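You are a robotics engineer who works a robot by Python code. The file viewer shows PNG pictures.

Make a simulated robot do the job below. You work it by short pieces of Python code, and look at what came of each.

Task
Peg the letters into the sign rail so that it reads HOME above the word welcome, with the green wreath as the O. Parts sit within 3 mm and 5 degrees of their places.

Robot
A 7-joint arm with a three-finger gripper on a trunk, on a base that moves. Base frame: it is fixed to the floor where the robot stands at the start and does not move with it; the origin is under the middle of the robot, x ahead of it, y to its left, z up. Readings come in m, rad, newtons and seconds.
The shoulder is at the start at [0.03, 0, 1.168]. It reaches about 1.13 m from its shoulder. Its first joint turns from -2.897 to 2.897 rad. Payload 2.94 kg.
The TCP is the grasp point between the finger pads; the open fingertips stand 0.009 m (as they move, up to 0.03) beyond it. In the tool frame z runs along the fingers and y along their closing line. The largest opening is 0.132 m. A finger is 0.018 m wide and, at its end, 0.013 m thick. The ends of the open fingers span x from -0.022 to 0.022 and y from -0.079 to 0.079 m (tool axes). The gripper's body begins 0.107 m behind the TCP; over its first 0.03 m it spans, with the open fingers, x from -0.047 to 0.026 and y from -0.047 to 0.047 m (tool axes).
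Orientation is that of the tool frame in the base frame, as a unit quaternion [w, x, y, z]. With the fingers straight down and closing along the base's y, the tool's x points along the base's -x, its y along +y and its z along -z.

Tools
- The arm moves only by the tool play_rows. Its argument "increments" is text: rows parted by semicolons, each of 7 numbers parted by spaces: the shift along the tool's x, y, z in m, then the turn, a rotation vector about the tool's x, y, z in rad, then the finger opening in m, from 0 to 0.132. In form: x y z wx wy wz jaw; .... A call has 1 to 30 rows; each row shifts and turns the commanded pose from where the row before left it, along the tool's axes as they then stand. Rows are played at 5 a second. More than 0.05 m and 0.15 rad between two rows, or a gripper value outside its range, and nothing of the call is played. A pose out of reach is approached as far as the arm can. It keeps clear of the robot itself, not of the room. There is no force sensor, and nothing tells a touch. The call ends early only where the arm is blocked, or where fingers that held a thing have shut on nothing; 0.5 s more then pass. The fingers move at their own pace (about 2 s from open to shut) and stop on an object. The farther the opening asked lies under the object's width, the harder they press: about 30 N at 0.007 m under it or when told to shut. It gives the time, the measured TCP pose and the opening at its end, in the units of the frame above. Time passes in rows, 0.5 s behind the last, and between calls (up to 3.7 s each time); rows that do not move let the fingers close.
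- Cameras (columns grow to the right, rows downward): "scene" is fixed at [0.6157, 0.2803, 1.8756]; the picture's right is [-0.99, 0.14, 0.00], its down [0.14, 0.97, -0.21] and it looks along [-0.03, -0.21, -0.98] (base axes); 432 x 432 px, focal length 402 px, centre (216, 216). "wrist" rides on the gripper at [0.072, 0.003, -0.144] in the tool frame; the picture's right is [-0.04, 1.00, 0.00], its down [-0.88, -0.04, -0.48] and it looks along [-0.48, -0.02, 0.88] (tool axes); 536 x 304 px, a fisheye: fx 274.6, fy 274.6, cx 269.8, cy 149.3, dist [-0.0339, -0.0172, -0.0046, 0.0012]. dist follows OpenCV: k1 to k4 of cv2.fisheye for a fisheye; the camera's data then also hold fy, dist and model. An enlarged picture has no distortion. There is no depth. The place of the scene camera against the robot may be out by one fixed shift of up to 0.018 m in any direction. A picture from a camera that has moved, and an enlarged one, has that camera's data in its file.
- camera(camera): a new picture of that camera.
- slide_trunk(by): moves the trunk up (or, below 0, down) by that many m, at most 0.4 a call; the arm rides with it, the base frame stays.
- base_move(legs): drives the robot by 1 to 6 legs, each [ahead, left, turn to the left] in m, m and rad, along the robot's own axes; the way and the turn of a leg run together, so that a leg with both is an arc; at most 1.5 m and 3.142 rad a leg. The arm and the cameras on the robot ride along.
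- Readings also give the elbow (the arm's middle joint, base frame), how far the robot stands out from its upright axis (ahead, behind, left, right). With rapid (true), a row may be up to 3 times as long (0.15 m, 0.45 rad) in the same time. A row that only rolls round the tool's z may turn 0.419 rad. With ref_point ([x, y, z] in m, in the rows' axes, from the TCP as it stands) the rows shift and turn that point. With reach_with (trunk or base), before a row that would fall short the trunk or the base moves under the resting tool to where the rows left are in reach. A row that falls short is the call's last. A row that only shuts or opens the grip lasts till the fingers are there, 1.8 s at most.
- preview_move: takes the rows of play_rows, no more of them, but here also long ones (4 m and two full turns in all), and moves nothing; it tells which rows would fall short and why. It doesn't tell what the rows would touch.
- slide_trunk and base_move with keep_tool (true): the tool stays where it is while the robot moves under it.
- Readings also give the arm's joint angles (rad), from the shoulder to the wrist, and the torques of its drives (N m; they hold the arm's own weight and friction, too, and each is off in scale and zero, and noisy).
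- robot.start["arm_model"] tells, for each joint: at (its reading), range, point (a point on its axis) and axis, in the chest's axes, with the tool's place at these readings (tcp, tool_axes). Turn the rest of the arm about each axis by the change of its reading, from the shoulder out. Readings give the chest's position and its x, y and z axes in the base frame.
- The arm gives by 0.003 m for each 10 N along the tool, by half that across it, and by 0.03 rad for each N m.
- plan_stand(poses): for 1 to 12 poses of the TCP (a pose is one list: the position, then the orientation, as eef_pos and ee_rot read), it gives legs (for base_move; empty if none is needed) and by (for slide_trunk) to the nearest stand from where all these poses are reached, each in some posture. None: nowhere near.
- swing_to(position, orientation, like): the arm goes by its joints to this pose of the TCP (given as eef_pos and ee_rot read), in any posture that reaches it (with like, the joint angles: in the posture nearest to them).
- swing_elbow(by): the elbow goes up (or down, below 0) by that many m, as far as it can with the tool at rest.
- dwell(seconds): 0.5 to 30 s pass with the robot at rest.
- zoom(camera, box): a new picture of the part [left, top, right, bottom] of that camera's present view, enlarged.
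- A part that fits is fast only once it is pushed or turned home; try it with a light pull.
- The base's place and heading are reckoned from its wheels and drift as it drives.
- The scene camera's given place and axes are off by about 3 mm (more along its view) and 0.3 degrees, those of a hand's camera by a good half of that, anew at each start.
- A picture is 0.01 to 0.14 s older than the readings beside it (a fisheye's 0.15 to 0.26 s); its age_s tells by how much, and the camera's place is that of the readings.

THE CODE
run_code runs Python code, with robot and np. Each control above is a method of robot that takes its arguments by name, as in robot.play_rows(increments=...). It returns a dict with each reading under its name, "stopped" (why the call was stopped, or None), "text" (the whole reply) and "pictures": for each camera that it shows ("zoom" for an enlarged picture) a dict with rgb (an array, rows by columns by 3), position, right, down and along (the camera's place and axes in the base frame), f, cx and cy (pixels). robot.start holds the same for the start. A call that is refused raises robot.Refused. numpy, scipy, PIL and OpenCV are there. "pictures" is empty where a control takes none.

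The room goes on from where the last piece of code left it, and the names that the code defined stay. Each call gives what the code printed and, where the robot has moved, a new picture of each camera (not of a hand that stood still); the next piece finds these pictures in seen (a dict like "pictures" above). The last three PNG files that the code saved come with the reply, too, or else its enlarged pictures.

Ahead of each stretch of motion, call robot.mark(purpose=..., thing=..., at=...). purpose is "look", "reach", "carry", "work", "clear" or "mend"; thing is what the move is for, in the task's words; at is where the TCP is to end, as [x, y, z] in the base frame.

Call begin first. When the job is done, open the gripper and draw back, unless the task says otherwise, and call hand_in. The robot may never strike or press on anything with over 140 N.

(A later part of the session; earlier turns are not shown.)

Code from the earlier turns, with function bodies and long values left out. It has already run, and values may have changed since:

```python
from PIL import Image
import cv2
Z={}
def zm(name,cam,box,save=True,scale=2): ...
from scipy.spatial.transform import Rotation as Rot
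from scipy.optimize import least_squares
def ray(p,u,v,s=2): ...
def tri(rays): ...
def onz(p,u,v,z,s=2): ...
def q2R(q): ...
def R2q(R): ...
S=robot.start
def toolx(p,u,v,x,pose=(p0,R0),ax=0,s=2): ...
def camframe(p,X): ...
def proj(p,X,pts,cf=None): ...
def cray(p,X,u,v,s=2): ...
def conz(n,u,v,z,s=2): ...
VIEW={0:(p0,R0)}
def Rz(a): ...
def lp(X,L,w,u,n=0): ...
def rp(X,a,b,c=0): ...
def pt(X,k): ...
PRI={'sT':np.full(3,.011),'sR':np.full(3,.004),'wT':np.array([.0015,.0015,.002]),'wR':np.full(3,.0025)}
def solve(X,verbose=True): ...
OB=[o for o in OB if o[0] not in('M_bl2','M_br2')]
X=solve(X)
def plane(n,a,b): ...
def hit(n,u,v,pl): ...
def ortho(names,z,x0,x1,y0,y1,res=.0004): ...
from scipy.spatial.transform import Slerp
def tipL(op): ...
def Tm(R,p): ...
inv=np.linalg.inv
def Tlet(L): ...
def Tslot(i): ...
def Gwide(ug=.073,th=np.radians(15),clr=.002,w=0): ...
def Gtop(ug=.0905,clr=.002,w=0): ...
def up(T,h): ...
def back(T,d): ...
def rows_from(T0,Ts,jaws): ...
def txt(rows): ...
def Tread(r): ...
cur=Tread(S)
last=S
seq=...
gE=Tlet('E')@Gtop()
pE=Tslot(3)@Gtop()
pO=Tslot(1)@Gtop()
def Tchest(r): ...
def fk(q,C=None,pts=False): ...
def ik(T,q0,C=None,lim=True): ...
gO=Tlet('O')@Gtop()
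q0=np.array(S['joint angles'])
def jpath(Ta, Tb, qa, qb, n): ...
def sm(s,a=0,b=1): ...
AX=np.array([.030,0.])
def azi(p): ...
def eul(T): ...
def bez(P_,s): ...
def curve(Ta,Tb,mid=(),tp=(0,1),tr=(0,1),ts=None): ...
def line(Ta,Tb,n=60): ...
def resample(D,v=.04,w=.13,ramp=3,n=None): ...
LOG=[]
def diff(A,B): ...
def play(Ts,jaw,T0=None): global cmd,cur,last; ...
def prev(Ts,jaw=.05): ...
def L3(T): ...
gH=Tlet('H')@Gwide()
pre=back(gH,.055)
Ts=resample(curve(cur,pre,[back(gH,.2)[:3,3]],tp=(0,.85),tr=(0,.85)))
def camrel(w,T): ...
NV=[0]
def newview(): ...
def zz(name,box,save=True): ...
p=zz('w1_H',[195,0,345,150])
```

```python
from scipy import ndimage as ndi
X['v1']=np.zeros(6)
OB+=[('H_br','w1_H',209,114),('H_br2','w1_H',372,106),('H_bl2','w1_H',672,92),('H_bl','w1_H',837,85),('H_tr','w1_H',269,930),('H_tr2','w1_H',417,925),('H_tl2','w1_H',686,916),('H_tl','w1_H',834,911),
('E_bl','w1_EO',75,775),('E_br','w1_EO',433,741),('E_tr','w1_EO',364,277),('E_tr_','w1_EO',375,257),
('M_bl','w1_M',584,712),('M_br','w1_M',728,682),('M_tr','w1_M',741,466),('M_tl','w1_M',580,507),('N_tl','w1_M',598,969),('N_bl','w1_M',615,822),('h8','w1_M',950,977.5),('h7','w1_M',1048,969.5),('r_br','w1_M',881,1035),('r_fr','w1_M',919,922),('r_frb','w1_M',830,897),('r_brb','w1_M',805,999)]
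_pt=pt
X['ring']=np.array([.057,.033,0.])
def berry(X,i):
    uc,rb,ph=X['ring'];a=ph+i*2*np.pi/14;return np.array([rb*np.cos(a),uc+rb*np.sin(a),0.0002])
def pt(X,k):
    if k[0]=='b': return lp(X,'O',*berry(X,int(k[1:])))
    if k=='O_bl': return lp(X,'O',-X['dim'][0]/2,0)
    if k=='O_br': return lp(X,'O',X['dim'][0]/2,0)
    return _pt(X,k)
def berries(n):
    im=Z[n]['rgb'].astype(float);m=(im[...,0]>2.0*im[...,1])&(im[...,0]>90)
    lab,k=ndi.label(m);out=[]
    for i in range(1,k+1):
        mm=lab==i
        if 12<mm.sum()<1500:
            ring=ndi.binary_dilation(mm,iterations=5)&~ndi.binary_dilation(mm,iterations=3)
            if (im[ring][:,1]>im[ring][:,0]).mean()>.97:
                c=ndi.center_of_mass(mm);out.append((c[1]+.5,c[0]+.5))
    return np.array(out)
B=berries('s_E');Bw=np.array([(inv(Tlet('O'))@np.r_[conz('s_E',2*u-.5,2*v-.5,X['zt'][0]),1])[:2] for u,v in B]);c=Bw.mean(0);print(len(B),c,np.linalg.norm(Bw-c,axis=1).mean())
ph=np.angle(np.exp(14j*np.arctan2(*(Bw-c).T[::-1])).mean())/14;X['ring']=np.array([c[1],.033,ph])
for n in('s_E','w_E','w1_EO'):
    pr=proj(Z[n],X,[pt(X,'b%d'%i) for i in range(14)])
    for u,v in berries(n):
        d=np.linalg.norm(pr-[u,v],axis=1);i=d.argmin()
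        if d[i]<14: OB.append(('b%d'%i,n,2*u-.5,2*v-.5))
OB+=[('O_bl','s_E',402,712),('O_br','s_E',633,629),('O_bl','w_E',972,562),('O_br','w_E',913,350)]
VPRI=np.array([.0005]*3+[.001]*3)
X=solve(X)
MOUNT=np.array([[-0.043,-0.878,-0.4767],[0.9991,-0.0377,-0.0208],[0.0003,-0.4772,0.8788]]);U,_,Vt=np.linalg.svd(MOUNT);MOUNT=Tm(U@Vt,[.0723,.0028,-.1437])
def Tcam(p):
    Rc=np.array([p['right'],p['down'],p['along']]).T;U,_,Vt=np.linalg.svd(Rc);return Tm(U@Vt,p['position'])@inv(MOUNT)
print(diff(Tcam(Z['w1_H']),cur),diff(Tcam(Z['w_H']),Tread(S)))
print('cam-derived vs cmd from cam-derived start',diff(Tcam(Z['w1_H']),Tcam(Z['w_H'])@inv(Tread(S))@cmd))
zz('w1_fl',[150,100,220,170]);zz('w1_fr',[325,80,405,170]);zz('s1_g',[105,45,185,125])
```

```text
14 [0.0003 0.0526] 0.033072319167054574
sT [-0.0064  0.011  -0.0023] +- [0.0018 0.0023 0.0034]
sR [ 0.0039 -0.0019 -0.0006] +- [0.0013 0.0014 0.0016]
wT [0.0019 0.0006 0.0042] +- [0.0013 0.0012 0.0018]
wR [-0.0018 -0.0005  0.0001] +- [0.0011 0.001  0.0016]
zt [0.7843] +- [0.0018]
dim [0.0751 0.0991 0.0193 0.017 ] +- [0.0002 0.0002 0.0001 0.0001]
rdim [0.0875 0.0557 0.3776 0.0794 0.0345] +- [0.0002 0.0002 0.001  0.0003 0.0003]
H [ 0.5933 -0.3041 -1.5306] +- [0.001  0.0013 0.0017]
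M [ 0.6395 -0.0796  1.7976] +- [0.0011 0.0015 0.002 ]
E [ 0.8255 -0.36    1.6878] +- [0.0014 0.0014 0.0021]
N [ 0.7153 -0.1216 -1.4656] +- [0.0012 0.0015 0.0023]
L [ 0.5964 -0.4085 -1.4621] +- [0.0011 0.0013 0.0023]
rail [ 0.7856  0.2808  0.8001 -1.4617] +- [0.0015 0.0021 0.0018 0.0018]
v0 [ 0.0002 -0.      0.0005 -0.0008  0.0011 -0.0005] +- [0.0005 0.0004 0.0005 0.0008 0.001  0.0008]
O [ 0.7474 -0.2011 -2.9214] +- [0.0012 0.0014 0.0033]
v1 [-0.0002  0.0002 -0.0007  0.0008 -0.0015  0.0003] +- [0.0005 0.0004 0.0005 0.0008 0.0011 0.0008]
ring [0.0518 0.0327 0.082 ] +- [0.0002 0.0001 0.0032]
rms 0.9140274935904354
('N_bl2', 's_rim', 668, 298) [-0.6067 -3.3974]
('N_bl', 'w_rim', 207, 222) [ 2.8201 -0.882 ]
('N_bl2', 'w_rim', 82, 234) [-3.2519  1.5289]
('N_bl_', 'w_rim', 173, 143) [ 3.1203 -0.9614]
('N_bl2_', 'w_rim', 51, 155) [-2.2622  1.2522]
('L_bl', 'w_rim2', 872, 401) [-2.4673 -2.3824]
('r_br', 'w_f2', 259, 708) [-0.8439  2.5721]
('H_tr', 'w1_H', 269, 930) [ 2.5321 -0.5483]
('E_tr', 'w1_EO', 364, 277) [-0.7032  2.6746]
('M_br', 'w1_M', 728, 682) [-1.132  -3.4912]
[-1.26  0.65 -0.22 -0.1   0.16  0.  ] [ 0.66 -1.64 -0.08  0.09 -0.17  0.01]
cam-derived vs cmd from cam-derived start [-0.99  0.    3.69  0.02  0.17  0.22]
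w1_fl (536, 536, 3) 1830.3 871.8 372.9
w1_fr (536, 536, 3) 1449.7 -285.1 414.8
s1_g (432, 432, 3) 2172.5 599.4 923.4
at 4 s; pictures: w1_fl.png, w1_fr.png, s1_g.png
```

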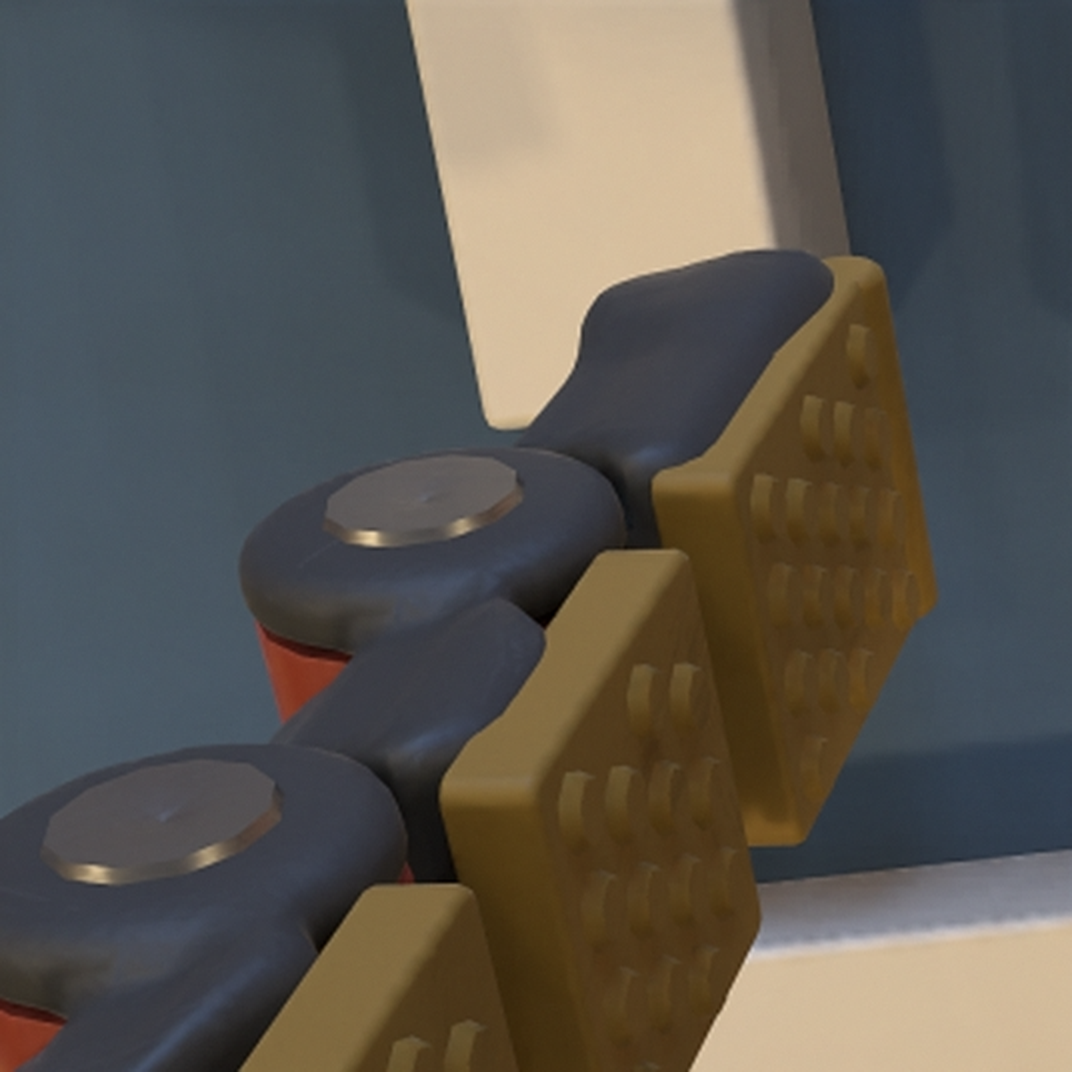

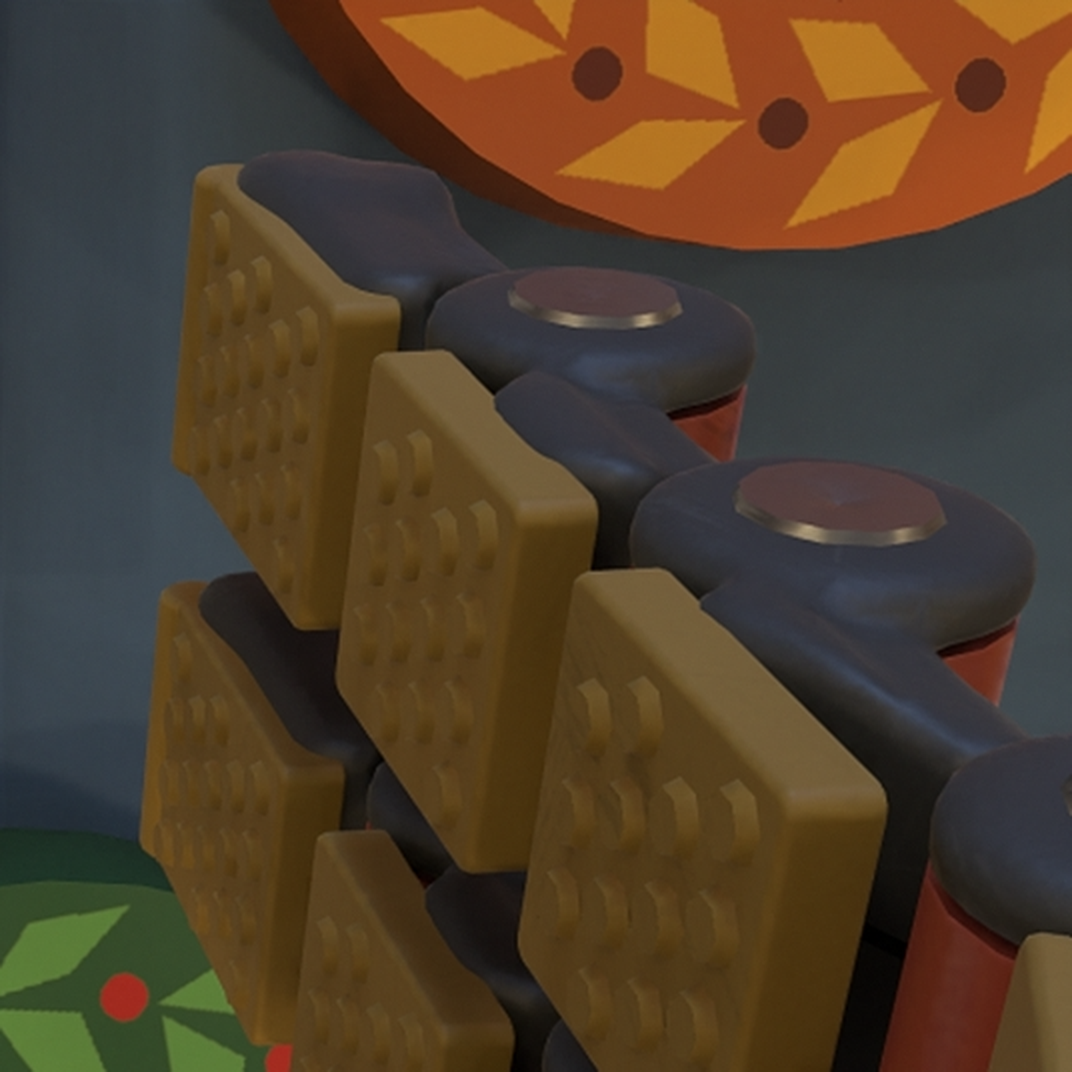

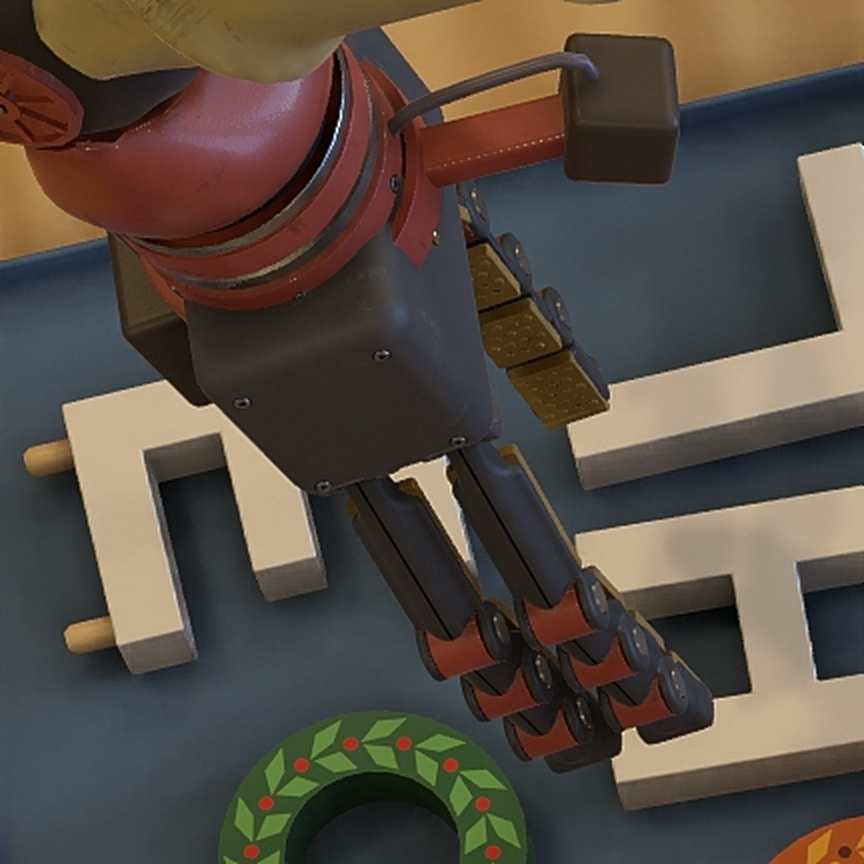

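```python
VPRI=np.array([.0015]*3+[.003]*3)
X['wf']=np.zeros(3);PRI['wf']=np.array([.005,.004,.004]);X['sf']=np.zeros(3);PRI['sf']=np.array([.005,.004,.004])
def proj(p,X,pts,cf=None):
    o,Rc=cf if cf is not None else camframe(p,X)
    c=(np.atleast_2d(pts)-o)@Rc;k=X['sf' if p['cam']=='scene' else 'wf']
    return np.c_[p['cx']+p['f']*((1+k[0])*c[:,0]/c[:,2]+k[1]),p['cy']+p['f']*((1+k[0])*c[:,1]/c[:,2]+k[2])]
def cray(p,X,u,v,s=2):
    k=X['sf' if p['cam']=='scene' else 'wf']
    o,Rc=camframe(p,X);d=Rc@np.array([(((u+.5)/s-p['cx'])/p['f']-k[1])/(1+k[0]),(((v+.5)/s-p['cy'])/p['f']-k[2])/(1+k[0]),1]);return o,d/np.linalg.norm(d)
OB=[o for o in OB if o[0] not in('N_bl2','N_bl2_')]
X=solve(X)
def tri2(*ob): 
    x,e=tri([cray(Z[n],X,u,v) for n,u,v in ob]);return x,np.linalg.norm(e[0])*2
T1=Tcam(Z['w1_H'])
for nm,ob in {'thumb+':[('s1_g',609,405),('w1_fl',880,265)],'thumb-':[('s1_g',551,430),('w1_fl',937,607)],'j3':[('s1_g',676,688),('w1_fr',596,293)],'j2':[('s1_g',637,640),('w1_fr',840,497)],'tj3':[('s1_g',558,307),('w1_fl',425,495)],'tj2':[('s1_g',517,253),('w1_fl',162,814)]}.items():
    x,e=tri2(*ob);print(nm,x,round(e,4),(inv(T1)@np.r_[x,1])[:3],(inv(Tlet('H'))@np.r_[x,1])[:3])
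```

```text
sT [-0.0052  0.0125 -0.0029] +- [0.0029 0.0039 0.006 ]
sR [ 0.0041 -0.0014  0.    ] +- [0.002  0.0021 0.0024]
wT [0.0011 0.0004 0.0021] +- [0.0014 0.0013 0.0019]
wR [-0.0008 -0.0003  0.0005] +- [0.0019 0.0018 0.0021]
zt [0.7853] +- [0.0025]
dim [0.0751 0.0991 0.0194 0.017 ] +- [0.0004 0.0006 0.0001 0.0001]
rdim [0.0875 0.0557 0.3776 0.0794 0.0344] +- [0.0005 0.0004 0.0021 0.0005 0.0003]
H [ 0.5929 -0.304  -1.531 ] +- [0.0014 0.0016 0.0025]
M [ 0.6392 -0.0793  1.7967] +- [0.0016 0.0017 0.0027]
E [ 0.825  -0.3599  1.6875] +- [0.0024 0.0019 0.0027]
N [ 0.7152 -0.1218 -1.4627] +- [0.0019 0.0017 0.0028]
L [ 0.596  -0.4085 -1.4615] +- [0.0015 0.0019 0.0029]
rail [ 0.7856  0.2811  0.8011 -1.4625] +- [0.0025 0.0032 0.0025 0.0025]
v0 [ 0.0007  0.0003  0.0008 -0.0013  0.0023 -0.0012] +- [0.0013 0.0011 0.0013 0.0017 0.0022 0.002 ]
O [ 0.747  -0.2009 -2.922 ] +- [0.002  0.0016 0.0037]
v1 [-0.0002  0.0007 -0.0017  0.0008 -0.0033 -0.0001] +- [0.0013 0.0011 0.0013 0.0017 0.002  0.002 ]
ring [0.0518 0.0327 0.0822] +- [0.0003 0.0002 0.0032]
wf [ 0.0008 -0.0016 -0.0012] +- [0.0037 0.0018 0.0027]
sf [-0.0012 -0.0005  0.0012] +- [0.0044 0.0031 0.0031]
rms 0.7983804299985681
('N_bl', 's_rim', 686, 371) [-1.1022 -2.3388]
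('L_bl', 'w_rim2', 872, 401) [-2.3151 -2.6383]
('r_br', 'w_f2', 259, 708) [-0.6462  2.7611]
('E_tr', 'w1_EO', 364, 277) [-0.6267  2.6818]
('M_br', 'w1_M', 728, 682) [-0.7456 -3.3872]
thumb+ [ 0.6761 -0.3416  0.8401] 0.0002 [ 0.0113 -0.0375  0.0178] [0.0409 0.0816 0.0548]
thumb- [ 0.6931 -0.3413  0.8329] 0.0012 [-0.007  -0.0379  0.0203] [0.0412 0.0986 0.0476]
j3 [ 0.6662 -0.2453  0.8648] 0.0011 [ 0.0231  0.0593 -0.0045] [-0.0558  0.0756  0.0796]
j2 [ 0.6727 -0.2451  0.8916] 0.0011 [ 0.0238  0.0592 -0.0321] [-0.0556  0.0821  0.1063]
tj3 [ 0.6831 -0.3536  0.8678] 0.0021 [ 0.0123 -0.0497 -0.0108] [0.0532 0.0881 0.0826]
tj2 [ 0.6902 -0.356   0.8891] 0.0024 [ 0.011  -0.0524 -0.0331] [0.0559 0.0952 0.1038]
at 4 s; pictures: none, as the robot has not moved
```

```python
F=[ # name,picture,u,v,side,x,kind
('w_f1',957,114,-1,.009,'tip'),('w_f1',981,213,-1,-.009,'tip'),('w_f1',460,482,-1,1,'j1'),('w_f1',652,308,-1,1,'j2'),('w_f1',782,193,-1,1,'j3'),
('w_f2',90,147,1,.022,'tip'),('w_f2',74,238,1,.004,'tip'),('w_f2',66,281,1,-.004,'tip'),('w_f2',53,360,1,-.022,'tip'),('w_f2',594,390,1,1,'j1'),('w_f2',388,269,1,1,'j2'),('w_f2',257,192,1,1,'j3'),
('w_M',668,103,1,.004,'tip'),('w_M',643,232,1,-.004,'tip'),('w_M',601,490,1,-.022,'tip'),('w_rim2',401,115,-1,-.009,'tip'),
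('w1_fl',880,262,-1,.009,'tip'),('w1_fl',937,607,-1,-.009,'tip'),('w1_fl',427,495,-1,1,'j3'),('w1_fl',165,814,-1,1,'j2'),
('w1_fr',196,171,1,.022,'tip'),('w1_fr',173,465,1,.004,'tip'),('w1_fr',162,588,1,-.004,'tip'),('w1_fr',139,843,1,-.022,'tip'),('w1_fr',595,292,1,1,'j3'),('w1_fr',838,495,1,1,'j2')]
OP={0:.1322,1:.0846}
def fres(v):
    dT,dR,L0,L1,off,jy,jx,jz,js=v[:3],v[3:6],*v[6:]
    C=MOUNT@Tm(Rot.from_rotvec(dR).as_matrix(),dT);r=[]
    for n,u,vv,sd,x,k in F:
        vw=Z[n]['view'];L=(L0,L1)[vw]
        if k=='tip': q=[x,sd*(OP[vw]/2+off),L]
        else: q=[jx+(.013 if sd>0 else 0),sd*(OP[vw]/2+jy),L-jz-js*(3-int(k[1]))]
        c=(inv(C)@np.r_[q,1])[:3];p=Z[n]
        r+=[(c[0]/c[2]-((u+.5)/2-p['cx'])/p['f'])*c[2]/.0003,(c[1]/c[2]-((vv+.5)/2-p['cy'])/p['f'])*c[2]/.0003]
    return np.r_[r,dT/[.0015,.0015,.0025],dR/.0025]
s=least_squares(fres,np.r_[np.zeros(6),.008,.024,0,.015,.0105,.03,.027],x_scale=.01)
print(s.x);print(np.sqrt(np.diag(inv(s.jac.T@s.jac))));print(s.fun.round(1))
Ctrue=MOUNT@Tm(Rot.from_rotvec(s.x[3:6]).as_matrix(),s.x[:3])
o,Rc=camframe(Z['w1_H'],X);Rc=Rc@Rot.from_rotvec([X['wf'][2],-X['wf'][1],0]).as_matrix()
Tt=Tm(Rc,o)@inv(Ctrue);print(diff(Tt,cur),diff(Tt,T1));print(inv(Tlet('H'))@Tt)
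```

```text
[-0.0017  0.0013  0.002   0.0015 -0.001   0.0009  0.005   0.0224  0.0007  0.0134  0.0107  0.0288  0.0267]
[0.0004 0.001  0.0019 0.0022 0.002  0.0009 0.0022 0.0023 0.0003 0.0006 0.0005 0.001  0.0003]
[-0.9 -0.7  0.1 -0.1  0.3  0.8  0.6 -0.2 -1.4 -0.4 -0.3 -0.8 -0.6  1.4  0.2 -1.2 -0.6  0.2 -0.2  1.1 -0.5 -0.4  0.5 -1.1  0.1  0.8  0.8 -0.3  0.3
 -0.5  0.4  0.7  0.4  0.4  0.2 -0.8 -0.8 -0.4  0.9  0.1  0.1  0.6 -0.2  0.4  0.   0.1  0.4  0.   0.6  0.  -0.7  0.6 -1.1  0.9  0.8  0.6 -0.4  0.4]
[-1.82  4.47 -2.06  0.07 -0.22  0.06] [-0.56  3.82 -1.84  0.17 -0.38  0.05]
[[ 0.0061 -1.     -0.0033 -0.0004]
 [-0.9677 -0.0051 -0.2521  0.0966]
 [ 0.2521  0.0047 -0.9677  0.0673]
 [ 0.      0.      0.      1.    ]]
at 4 s; pictures: none, as the robot has not moved
```

```python
fx=s.x
def overlay(n,pts,fn,crop=None,sc=4,lines=()):
    im=cv2.resize(Z[n]['rgb'],None,fx=sc,fy=sc,interpolation=cv2.INTER_CUBIC)
    if len(pts):
        for u,v in proj(Z[n],X,pts): cv2.circle(im,(int(u*sc),int(v*sc)),2,(0,255,255),-1)
    for l in lines: cv2.polylines(im,[(proj(Z[n],X,l)*sc).astype(np.int32)],False,(0,255,255),1)
    if crop: im=im[crop[1]*sc//2:crop[3]*sc//2,crop[0]*sc//2:crop[2]*sc//2]
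    Image.fromarray(im).save(fn)
q=[[x,-.043,fx[7]] for x in(.009,-.009)]+[[x,.043,fx[7]] for x in(.022,.004,-.004,-.022)]+[[fx[10]+a,sd*(.0423+fx[9]),fx[7]-fx[11]-fx[12]*j] for j in range(3) for a,sd in((0,-1),(.013,1),(-.013,1))]
overlay('s1_g',np.array(q)@Tt[:3,:3].T+Tt[:3,3],'o.png',[400,160,760,800],4)
```

```text
at 4 s; pictures: o.png
```

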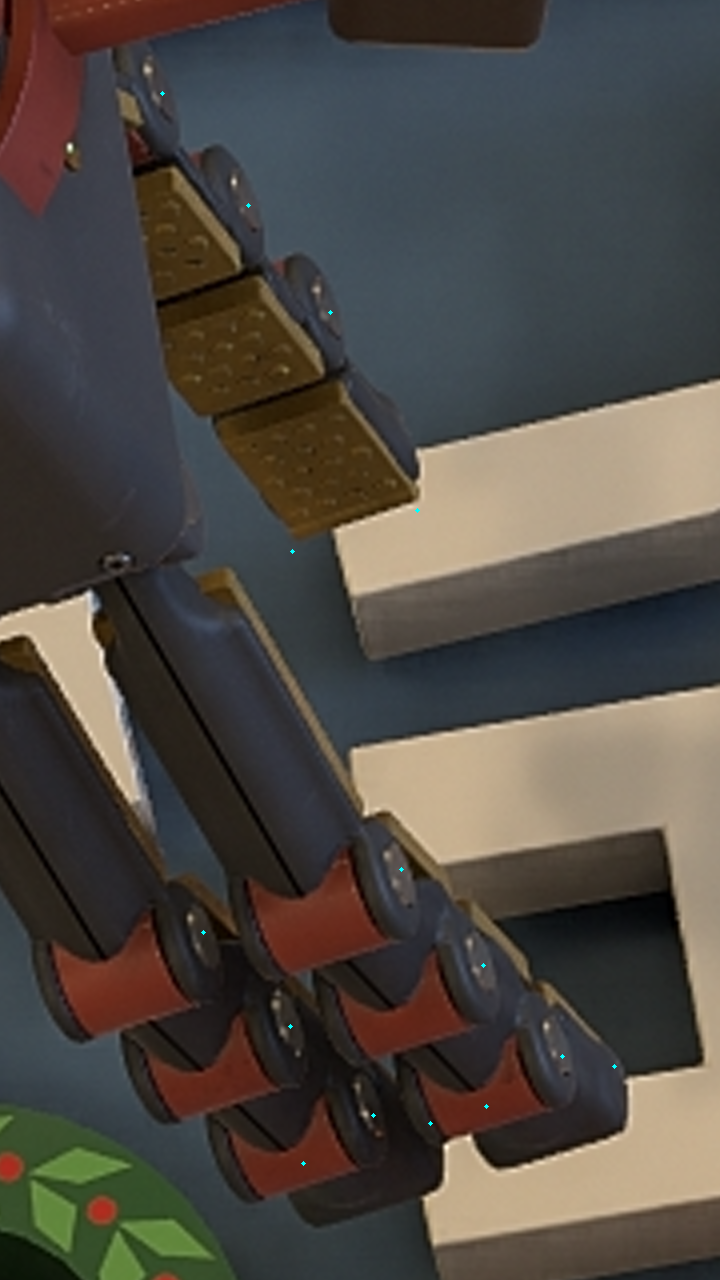

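```python
def shift(T,d): T=T.copy();T[:3,3]+=d;return T
d=Tlet('H')[:3,:3]@np.array([.0004,-.0165,-.052])
Ts=resample(line(cur,shift(cur,d)),v=.015,ramp=2)
r=play(Ts,.085)
newview();zz('w2_H',[180,0,360,170]);zz('s2_g',[125,60,197,132])
print(diff(Tcam(Z['w2_H']),Tcam(Z['w1_H'])),d*1e3, camrel(Z['w2_H'],cur)[0])
```

```text
time: 5.4
eef_pos: [0.6737, -0.3047, 0.8026]
ee_rot: [-0.129, -0.022, 0.991, -0.001]
opening: 0.0846
joint angles: [0.403, 1.051, 0.26, 0.944, -0.12, 1.121, -0.382]
joint torques: [-2.29, -41.66, -24.48, -10.11, -0.14, 0.8, 0.0]
elbow: [0.4182, -0.165, 1.2943]
joints allow a turn about the tool's z of: [3.316, -2.618]
trunk travel left (down, up): [-0.232, 0.308]
robot x, y, heading: [-0.0008, 0.0009, -0.001]
stands out: [0.804, 0.27, 0.271, 0.369]
chest position: [0.0077, -0.0019, 1.1675]
chest axes: [[1.0, 0.0, -0.0065], [0.0, 1.0, 0.0017], [0.0065, -0.0017, 1.0]]
stopped None | read-cmd mm/deg [-1.03  0.56  0.    0.   -0.   -0.  ]
w2_H (536, 536, 3) 688.1 267.1 462.9
s2_g (432, 432, 3) 2413.9 546.0 936.0
[-17.03  -0.43 -52.83  -0.02   0.05   0.02] [-16.471   -1.0567 -52.    ] [ 0.0722  0.0038 -0.1428]
at 5 s; pictures: scene, wrist, w2_H.png, s2_g.png
```

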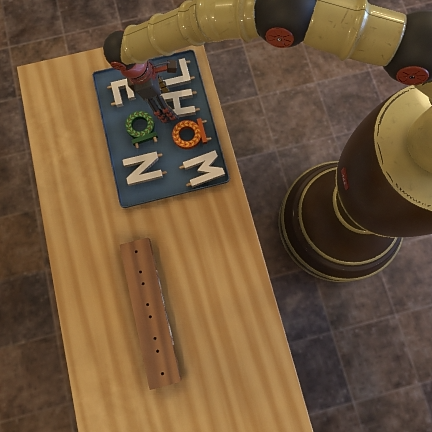

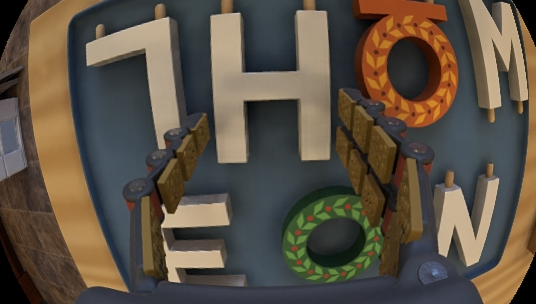

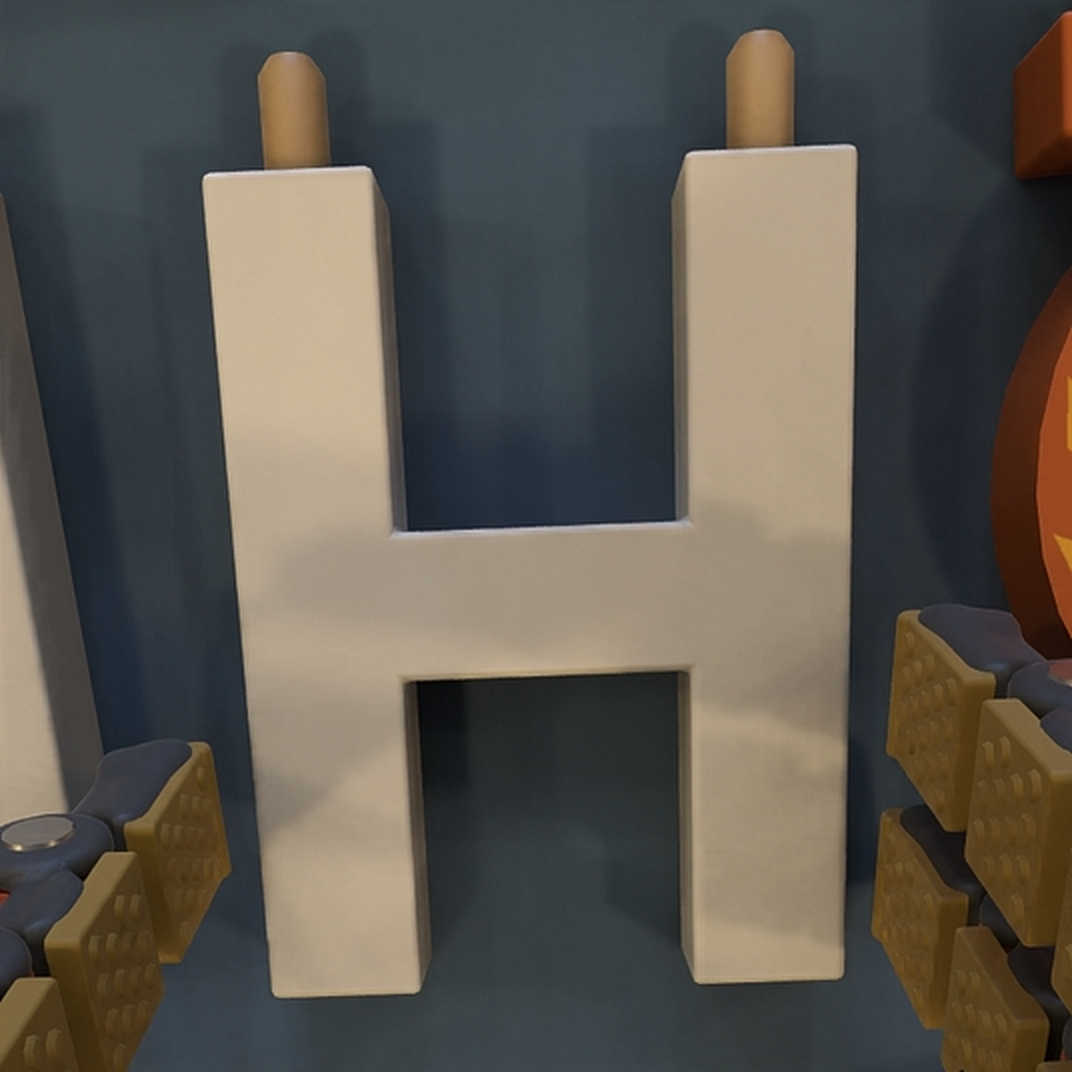

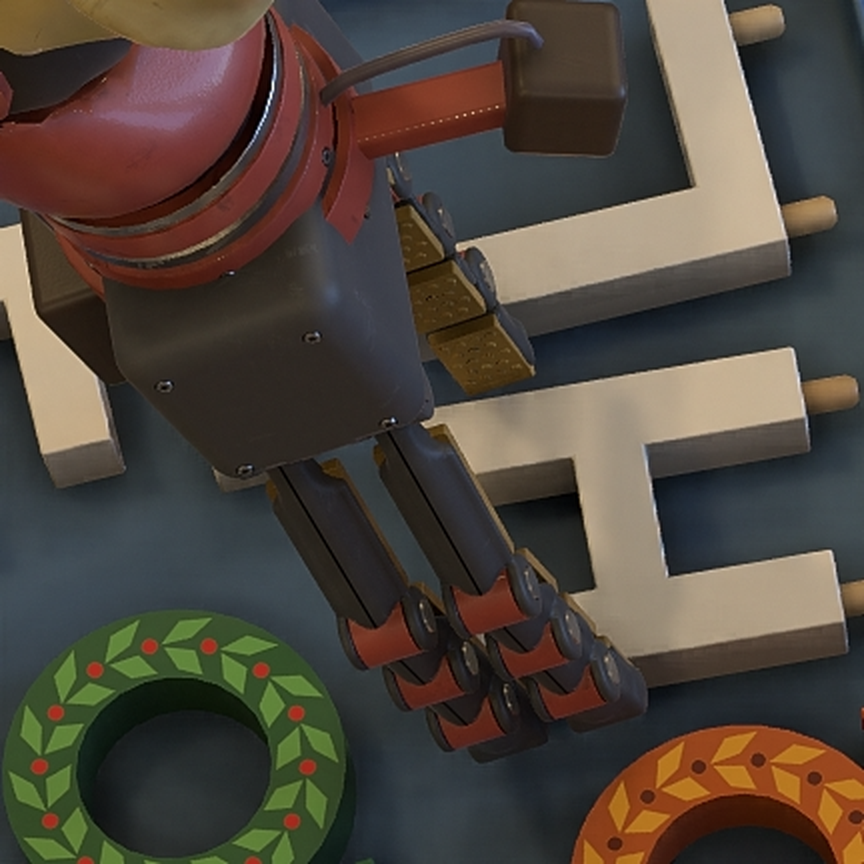

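```python
X['v2']=np.zeros(6)
OB+=[('H_br','w2_H',202,174),('H_br2','w2_H',371,166),('H_bl2','w2_H',685,151),('H_bl','w2_H',857,143),('H_tr','w2_H',272,998),('H_tr2','w2_H',420,993),('H_tl2','w2_H',695,984),('H_tl','w2_H',844,979)]
X=solve(X)
T2=Tcam(Z['w2_H'])
for nm,ob in {'thumb+':[('s2_g',535,371),('w2_H',208,744)],'thumb-':[('s2_g',471,396),('w2_H',232,872)],'j3':[('s2_g',610,674),('w2_H',1080,676)],'tj3':[('s2_g',482,274),('w2_H',39,831)]}.items():
    x,e=tri2(*ob);print(nm,x,round(e,4),(inv(T2)@np.r_[x,1])[:3],(inv(Tlet('H'))@np.r_[x,1])[:3])
def Ttrue(n):
    o,Rc=camframe(Z[n],X);Rc=Rc@Rot.from_rotvec([X['wf'][2],-X['wf'][1],0]).as_matrix()
    return Tm(Rc,o)@inv(Ctrue)
Tt=Ttrue('w2_H');G=inv(Tlet('H'))@Tt;print(G,G@[0,0,.0224,1])
overlay('s2_g',np.array(q)@Tt[:3,:3].T+Tt[:3,3],'o.png',[340,160,700,800],4)
```

```text
sT [-0.005   0.0127 -0.0025] +- [0.0028 0.0038 0.0057]
sR [ 0.0042 -0.0013 -0.0001] +- [0.002  0.0021 0.0022]
wT [0.0009 0.0005 0.0017] +- [0.0013 0.0013 0.0018]
wR [-0.0007 -0.0008  0.0005] +- [0.0018 0.0017 0.002 ]
zt [0.7843] +- [0.0022]
dim [0.0752 0.0992 0.0195 0.017 ] +- [0.0004 0.0005 0.0001 0.0001]
rdim [0.0876 0.0558 0.378  0.0795 0.0345] +- [0.0004 0.0003 0.0019 0.0005 0.0003]
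H [ 0.5929 -0.3043 -1.5308] +- [0.0013 0.0014 0.0023]
M [ 0.6393 -0.0794  1.7967] +- [0.0014 0.0016 0.0026]
E [ 0.8253 -0.3603  1.6877] +- [0.0021 0.0017 0.0026]
N [ 0.7153 -0.1219 -1.4626] +- [0.0017 0.0016 0.0027]
L [ 0.596  -0.409  -1.4611] +- [0.0013 0.0017 0.0028]
rail [ 0.7858  0.2814  0.8001 -1.4624] +- [0.0022 0.0029 0.0022 0.0024]
v0 [ 0.0004  0.0002  0.0002 -0.001   0.002  -0.0009] +- [0.0013 0.001  0.0011 0.0016 0.0021 0.0017]
O [ 0.7472 -0.2011 -2.9219] +- [0.0018 0.0015 0.0036]
v1 [-0.0001  0.0006 -0.0026  0.0012 -0.0034  0.0002] +- [0.001  0.0009 0.001  0.0017 0.0019 0.0017]
ring [0.0519 0.0327 0.0822] +- [0.0003 0.0002 0.0032]
wf [ 0.0013 -0.0019 -0.0009] +- [0.0037 0.0018 0.0027]
sf [-0.0012 -0.0006  0.001 ] +- [0.0044 0.0031 0.003 ]
v2 [ 0.0003 -0.      0.0011 -0.0013  0.0004 -0.0006] +- [0.001  0.0009 0.0011 0.0027 0.0026 0.0017]
rms 0.7824993765409931
('N_bl', 's_rim', 686, 371) [-1.0812 -2.3268]
('L_bl', 'w_rim2', 872, 401) [-2.2734 -2.6832]
('r_br', 'w_f2', 259, 708) [-0.658   2.7648]
('E_tr', 'w1_EO', 364, 277) [-0.5999  2.6534]
('M_br', 'w1_M', 728, 682) [-0.7169 -3.3913]
thumb+ [ 0.6593 -0.3444  0.7849] 0.0014 [ 0.0106 -0.0398  0.02  ] [0.0427 0.0647 0.0006]
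thumb- [ 0.6763 -0.343   0.7803] 0.0021 [-0.0071 -0.0391  0.02  ] [ 0.0419  0.0818 -0.004 ]
j3 [ 0.6494 -0.2465  0.8127] 0.0006 [ 0.0231  0.0585 -0.0052] [-0.0556  0.0588  0.0284]
tj3 [ 0.6672 -0.3581  0.8086] 0.0001 [ 0.0097 -0.0538 -0.0048] [0.0566 0.0721 0.0243]
[[ 0.0051 -1.     -0.001  -0.    ]
 [-0.9664 -0.0047 -0.2569  0.0799]
 [ 0.2569  0.0023 -0.9664  0.0185]
 [ 0.      0.      0.      1.    ]] [-0.      0.0741 -0.0031  1.    ]
at 5 s; pictures: o.png
```

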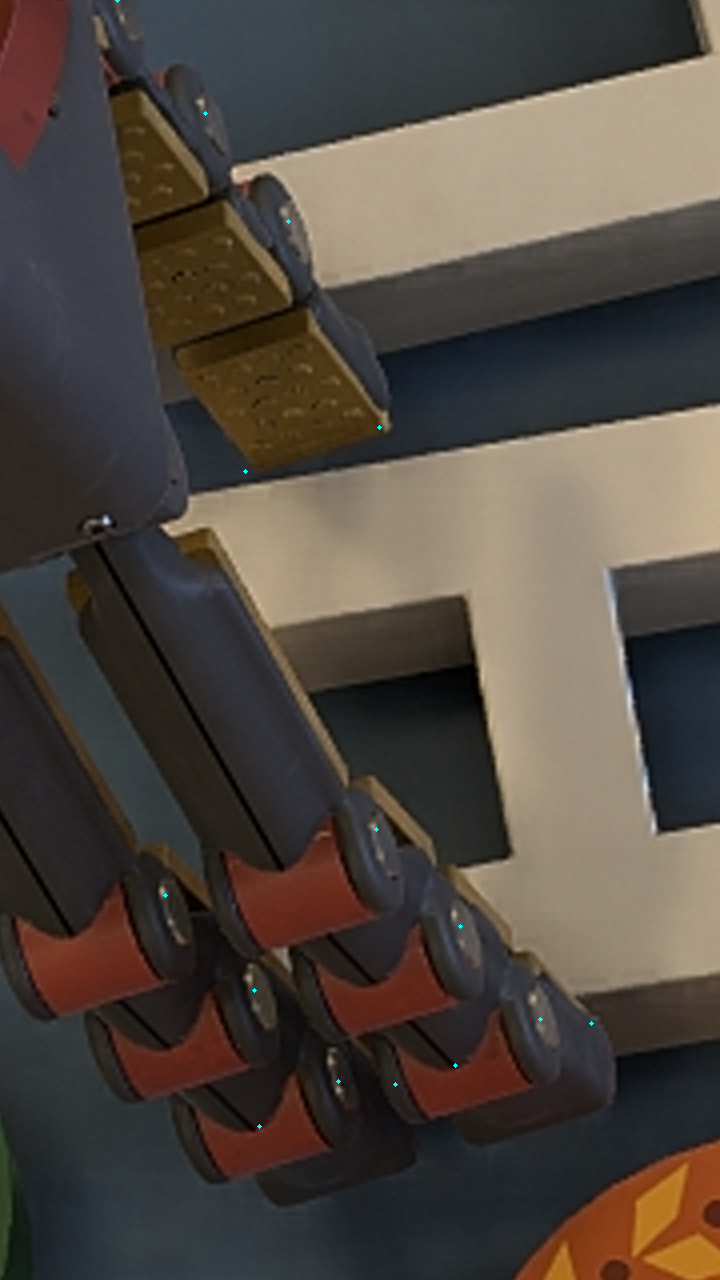

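```python
T=shift(cur,[-.0005,0,-.0033])
r=play([T,T],[.085,.06])
newview();zz('w3_H',[180,0,360,170]);zz('s3_g',[125,60,197,132])
print(diff(Tcam(Z['w3_H']),Tcam(Z['w2_H'])), camrel(Z['w3_H'],cur)[0])
```

```text
time: 6.7
eef_pos: [0.6732, -0.3038, 0.799]
ee_rot: [-0.13, -0.021, 0.991, 0.0]
opening: 0.0761
joint angles: [0.403, 1.058, 0.26, 0.941, -0.12, 1.121, -0.382]
joint torques: [-1.81, -41.0, -24.5, -10.4, -0.14, 0.71, -0.06]
elbow: [0.4192, -0.1672, 1.2917]
joints allow a turn about the tool's z of: [3.316, -2.618]
trunk travel left (down, up): [-0.232, 0.308]
robot x, y, heading: [-0.0008, 0.0009, -0.001]
stands out: [0.804, 0.27, 0.271, 0.364]
chest position: [0.0077, -0.0019, 1.1675]
chest axes: [[1.0, 0.0, -0.0064], [0.0, 1.0, 0.0016], [0.0064, -0.0016, 1.0]]
stopped None | read-cmd mm/deg [ 0.    0.9  -0.3   0.1   0.12 -0.13]
w3_H (536, 536, 3) 688.1 267.1 462.9
s3_g (432, 432, 3) 2413.9 546.0 936.0
[ 0.11 -0.09 -2.4   0.1  -0.    0.07] [ 0.0723  0.0027 -0.1439]
at 7 s; pictures: scene, wrist, w3_H.png, s3_g.png
```

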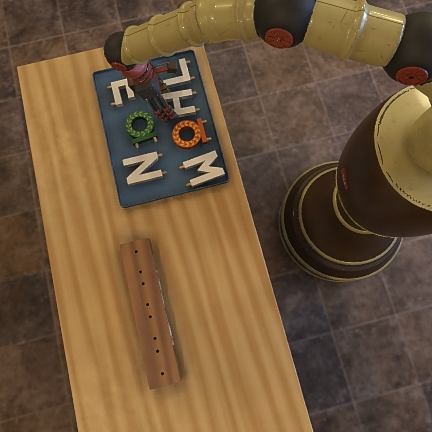

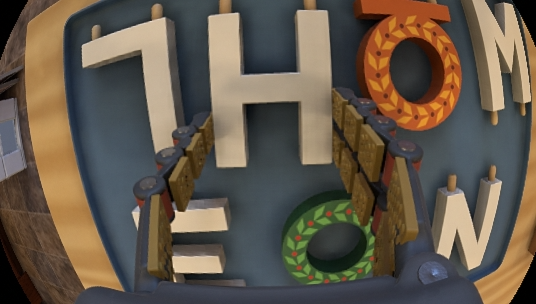

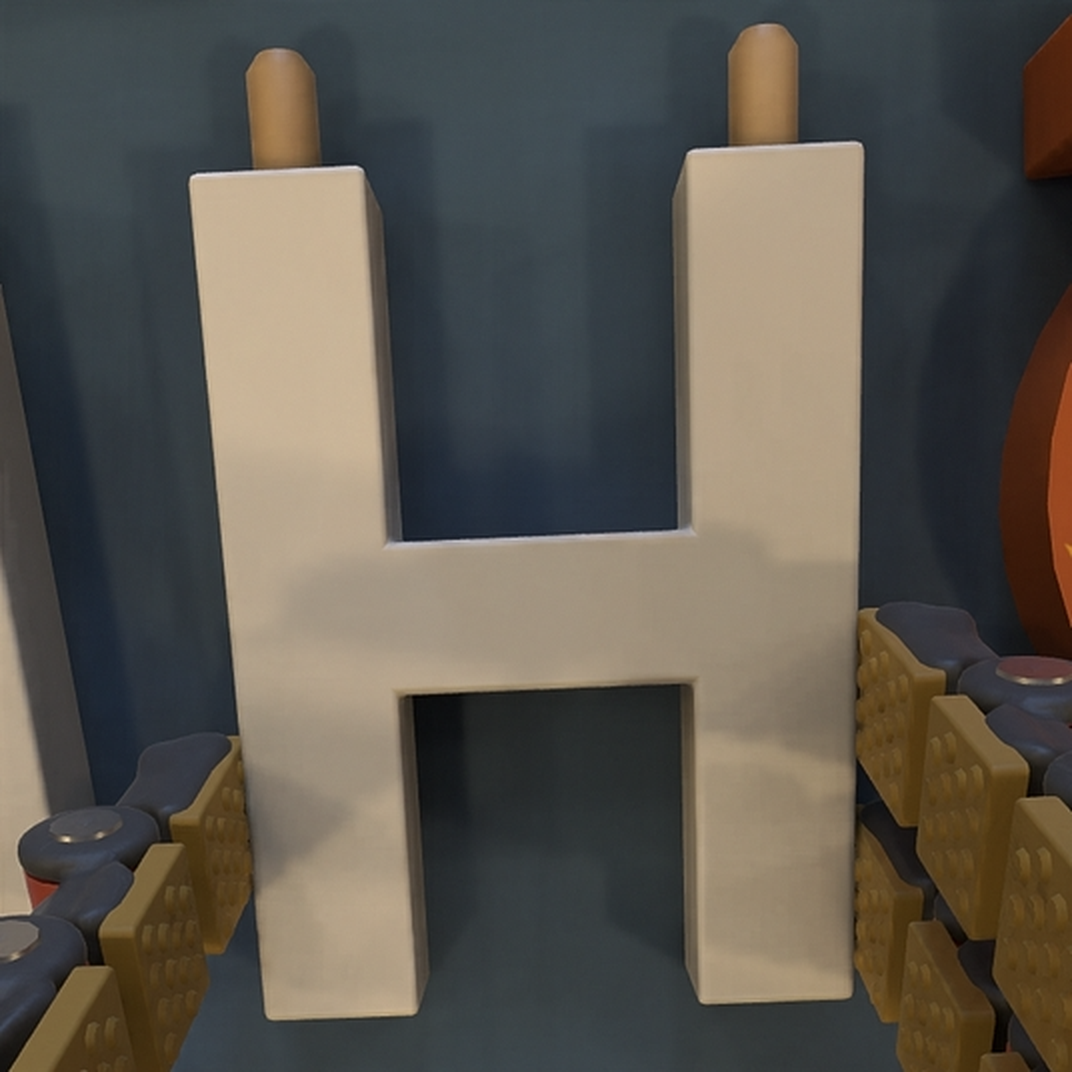

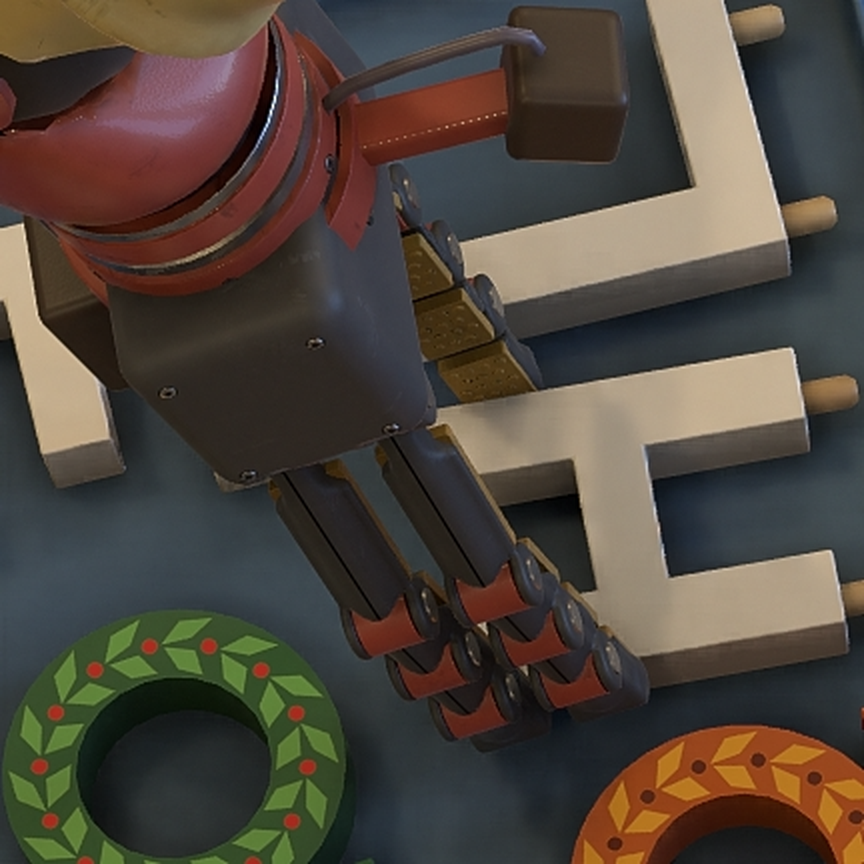

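```python
p=zz('w3_Hb',[180,0,360,170],False)
print(p['age_s'],Z['w3_H']['age_s'],Z['w2_H']['age_s'],Z['w1_H']['age_s'],p['position'],Z['w3_H']['position'],np.abs(p['rgb'].astype(float)-Z['w3_H']['rgb']).mean())
X['v3']=np.zeros(6)
OB+=[('H_br','w3_H',189,174),('H_br2','w3_H',363,165),('H_bl2','w3_H',688,148),('H_bl','w3_H',863,141),('H_tr','w3_H',265,1021),('H_tr2','w3_H',416,1016),('H_tl2','w3_H',699,1005),('H_tl','w3_H',852,1000)]
X=solve(X)
Tt=Ttrue('w3_H');G=inv(Tlet('H'))@Tt;print(G,G@[0,0,.0244,1])
print(robot.camera(camera='wrist')['text'])
```

```text
w3_Hb (536, 536, 3) 688.1 267.1 462.9
0.21 0.21 0.231 0.233 [ 0.6404 -0.3033  0.9567] [ 0.6404 -0.3033  0.9567] 10.477354366228559
sT [-0.0051  0.0128 -0.0024] +- [0.0028 0.0037 0.0056]
sR [ 0.0042 -0.0013 -0.0006] +- [0.0019 0.0021 0.0022]
wT [0.0011 0.0004 0.002 ] +- [0.0013 0.0013 0.0019]
wR [-0.0004 -0.001   0.0008] +- [0.0018 0.0016 0.002 ]
zt [0.7846] +- [0.0021]
dim [0.0752 0.0992 0.0195 0.017 ] +- [0.0004 0.0005 0.0001 0.0001]
rdim [0.0876 0.0558 0.378  0.0795 0.0345] +- [0.0004 0.0003 0.0018 0.0004 0.0003]
H [ 0.5931 -0.3041 -1.5302] +- [0.0012 0.0014 0.0023]
M [ 0.6393 -0.0792  1.7974] +- [0.0014 0.0016 0.0025]
E [ 0.8255 -0.36    1.6881] +- [0.002  0.0017 0.0026]
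N [ 0.7154 -0.1217 -1.462 ] +- [0.0016 0.0016 0.0026]
L [ 0.5962 -0.4087 -1.4606] +- [0.0013 0.0016 0.0027]
rail [ 0.7857  0.2817  0.8004 -1.4619] +- [0.0022 0.0028 0.0021 0.0023]
v0 [ 0.0006  0.0001  0.0007 -0.001   0.0017 -0.0001] +- [0.0013 0.0009 0.0011 0.0016 0.002  0.0016]
O [ 0.7473 -0.2008 -2.9214] +- [0.0017 0.0015 0.0036]
v1 [ 0.0002  0.0007 -0.002   0.0013 -0.0036  0.001 ] +- [0.0009 0.0008 0.0009 0.0016 0.0019 0.0015]
ring [0.0519 0.0327 0.0822] +- [0.0003 0.0002 0.0032]
wf [ 0.001  -0.0021 -0.001 ] +- [0.0036 0.0017 0.0026]
sf [-0.0014 -0.0006  0.0009] +- [0.0044 0.0031 0.003 ]
v2 [ 0.0005  0.0001  0.0017 -0.0013  0.0003  0.0002] +- [0.0008 0.0008 0.0009 0.0026 0.0026 0.0016]
v3 [-0.0009  0.0002 -0.0013 -0.0008  0.0008 -0.0034] +- [0.0008 0.0008 0.001  0.0026 0.0026 0.0016]
rms 0.771773159549134
('N_bl', 's_rim', 686, 371) [-1.0454 -2.3523]
('L_bl', 'w_rim2', 872, 401) [-2.3195 -2.7009]
('r_br', 'w_f2', 259, 708) [-0.6849  2.7414]
('E_tr', 'w1_EO', 364, 277) [-0.613   2.6255]
('M_br', 'w1_M', 728, 682) [-0.7363 -3.3884]
[[ 0.0033 -1.     -0.0039 -0.0001]
 [-0.9663 -0.0022 -0.2574  0.0786]
 [ 0.2574  0.0046 -0.9663  0.0131]
 [ 0.      0.      0.      1.    ]] [-0.0002  0.0723 -0.0104  1.    ]
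taken
at 7 s; pictures: 055_zoom.png
```

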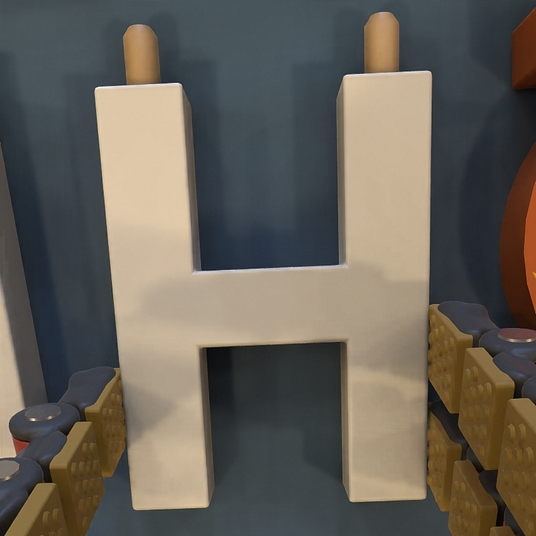

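```python
def ikpath(Ts,step=1):
    qq=np.array(last['joint angles']);E=inv(fk(qq))@cur;out=[]
    for T in Ts:
        qq,e=ik(T@inv(E),qq);out.append(np.r_[qq,e])
    return np.array(out)
LP=np.array([[w,u,n,1] for w in(-.043,.043) for u in(-.015,.1) for n in(0,-.018)]).T
def lowest(Ts,G): return np.array([(T@inv(G)@LP)[2].min() for T in Ts])
GH=inv(Tlet('H'))@Tcam(Z['w3_H']);print(GH)
hov=up(Tslot(0)@GH,.028)
D=curve(cur,hov,[up(cur,.22)[:3,3],up(hov,.16)[:3,3]],tp=(.08,.85),tr=(.1,.85),ts=(.08,.3,.5,.9))
Ts=resample(D,v=.045,w=.14)
print(np.c_[ikpath(Ts),lowest(Ts,GH),[T[:3,3] for T in Ts]]);prev(Ts,.06)
```

```text
[[ 0.0057 -1.     -0.002   0.0032]
 [-0.9657 -0.005  -0.2594  0.0799]
 [ 0.2594  0.0035 -0.9658  0.0145]
 [ 0.      0.      0.      1.    ]]
[[ 0.4022  1.0402  0.2587  0.951  -0.1195  1.1301 -0.3832  0.      0.7772  0.6733 -0.3032  0.8099]
 [ 0.3957  1.0033  0.2572  0.9733 -0.1186  1.1461 -0.3852  0.      0.7985  0.6738 -0.2985  0.8313]
 [ 0.3762  0.9448  0.2592  1.0132 -0.1151  1.1589 -0.3887  0.      0.8272  0.6754 -0.2835  0.8604]
 [ 0.3462  0.8378  0.2824  1.1029 -0.085   1.1052 -0.3958  0.      0.8538  0.6785 -0.2538  0.8924]
 [ 0.3103  0.7195  0.3165  1.2105 -0.0449  1.0006 -0.3977  0.      0.871   0.6823 -0.2182  0.9176]
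 [ 0.2652  0.605   0.355   1.3168 -0.0123  0.8725 -0.3898  0.      0.8825  0.6864 -0.1795  0.9377]
 [ 0.208   0.5004  0.3936  1.4159 -0.0034  0.7312 -0.3575  0.      0.889   0.6907 -0.1391  0.954 ]
 [ 0.1455  0.4083  0.4319  1.505  -0.0046  0.5813 -0.3123  0.      0.8929  0.6952 -0.0975  0.9674]
 [ 0.0815  0.3306  0.4702  1.5822 -0.0072  0.4251 -0.2638  0.      0.8952  0.6997 -0.0553  0.9782]
 [ 0.0169  0.2687  0.5096  1.6454 -0.0137  0.2644 -0.2103  0.      0.8966  0.7042 -0.0126  0.9869]
 [-0.0476  0.2215  0.5547  1.6903 -0.0424  0.1014 -0.1342  0.      0.8978  0.7088  0.0305  0.9936]
 [-0.1128  0.2244  0.5437  1.7552  0.1215 -0.0753 -0.2494  0.0001  0.8988  0.7134  0.0739  0.9984]
 [-0.1872  0.2211  0.5804  1.7704  0.1727 -0.2433 -0.2418  0.      0.8993  0.718   0.1174  1.0013]
 [-0.2696  0.2406  0.6124  1.7667  0.2561 -0.4105 -0.2532  0.      0.8993  0.7227  0.1609  1.0023]
 [-0.357   0.2813  0.6406  1.7396  0.3463 -0.5708 -0.2579  0.      0.8985  0.7273  0.2045  1.0011]
 [-0.4454  0.343   0.6608  1.6887  0.4412 -0.7158 -0.2572  0.      0.8967  0.732   0.248   0.9975]
 [-0.5301  0.4233  0.6685  1.6163  0.5388 -0.8359 -0.2575  0.      0.8925  0.7365  0.291   0.9906]
 [-0.6056  0.5174  0.6595  1.5292  0.6344 -0.919  -0.2694  0.      0.8837  0.741   0.3331  0.9794]
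 [-0.6637  0.6144  0.6348  1.4404  0.7136 -0.9462 -0.307   0.      0.866   0.7452  0.3726  0.961 ]
 [-0.6868  0.6842  0.6235  1.38    0.7213 -0.9472 -0.313   0.      0.8441  0.7478  0.3966  0.939 ]
 [-0.6941  0.7321  0.6227  1.3429  0.7147 -0.9543 -0.3043  0.      0.8243  0.7487  0.4056  0.9192]
 [-0.695   0.7547  0.6246  1.3272  0.7103 -0.9609 -0.2971  0.      0.8134  0.7489  0.4067  0.9083]]
22 rows: every row is in reach
at 7 s; pictures: scene, wrist
```

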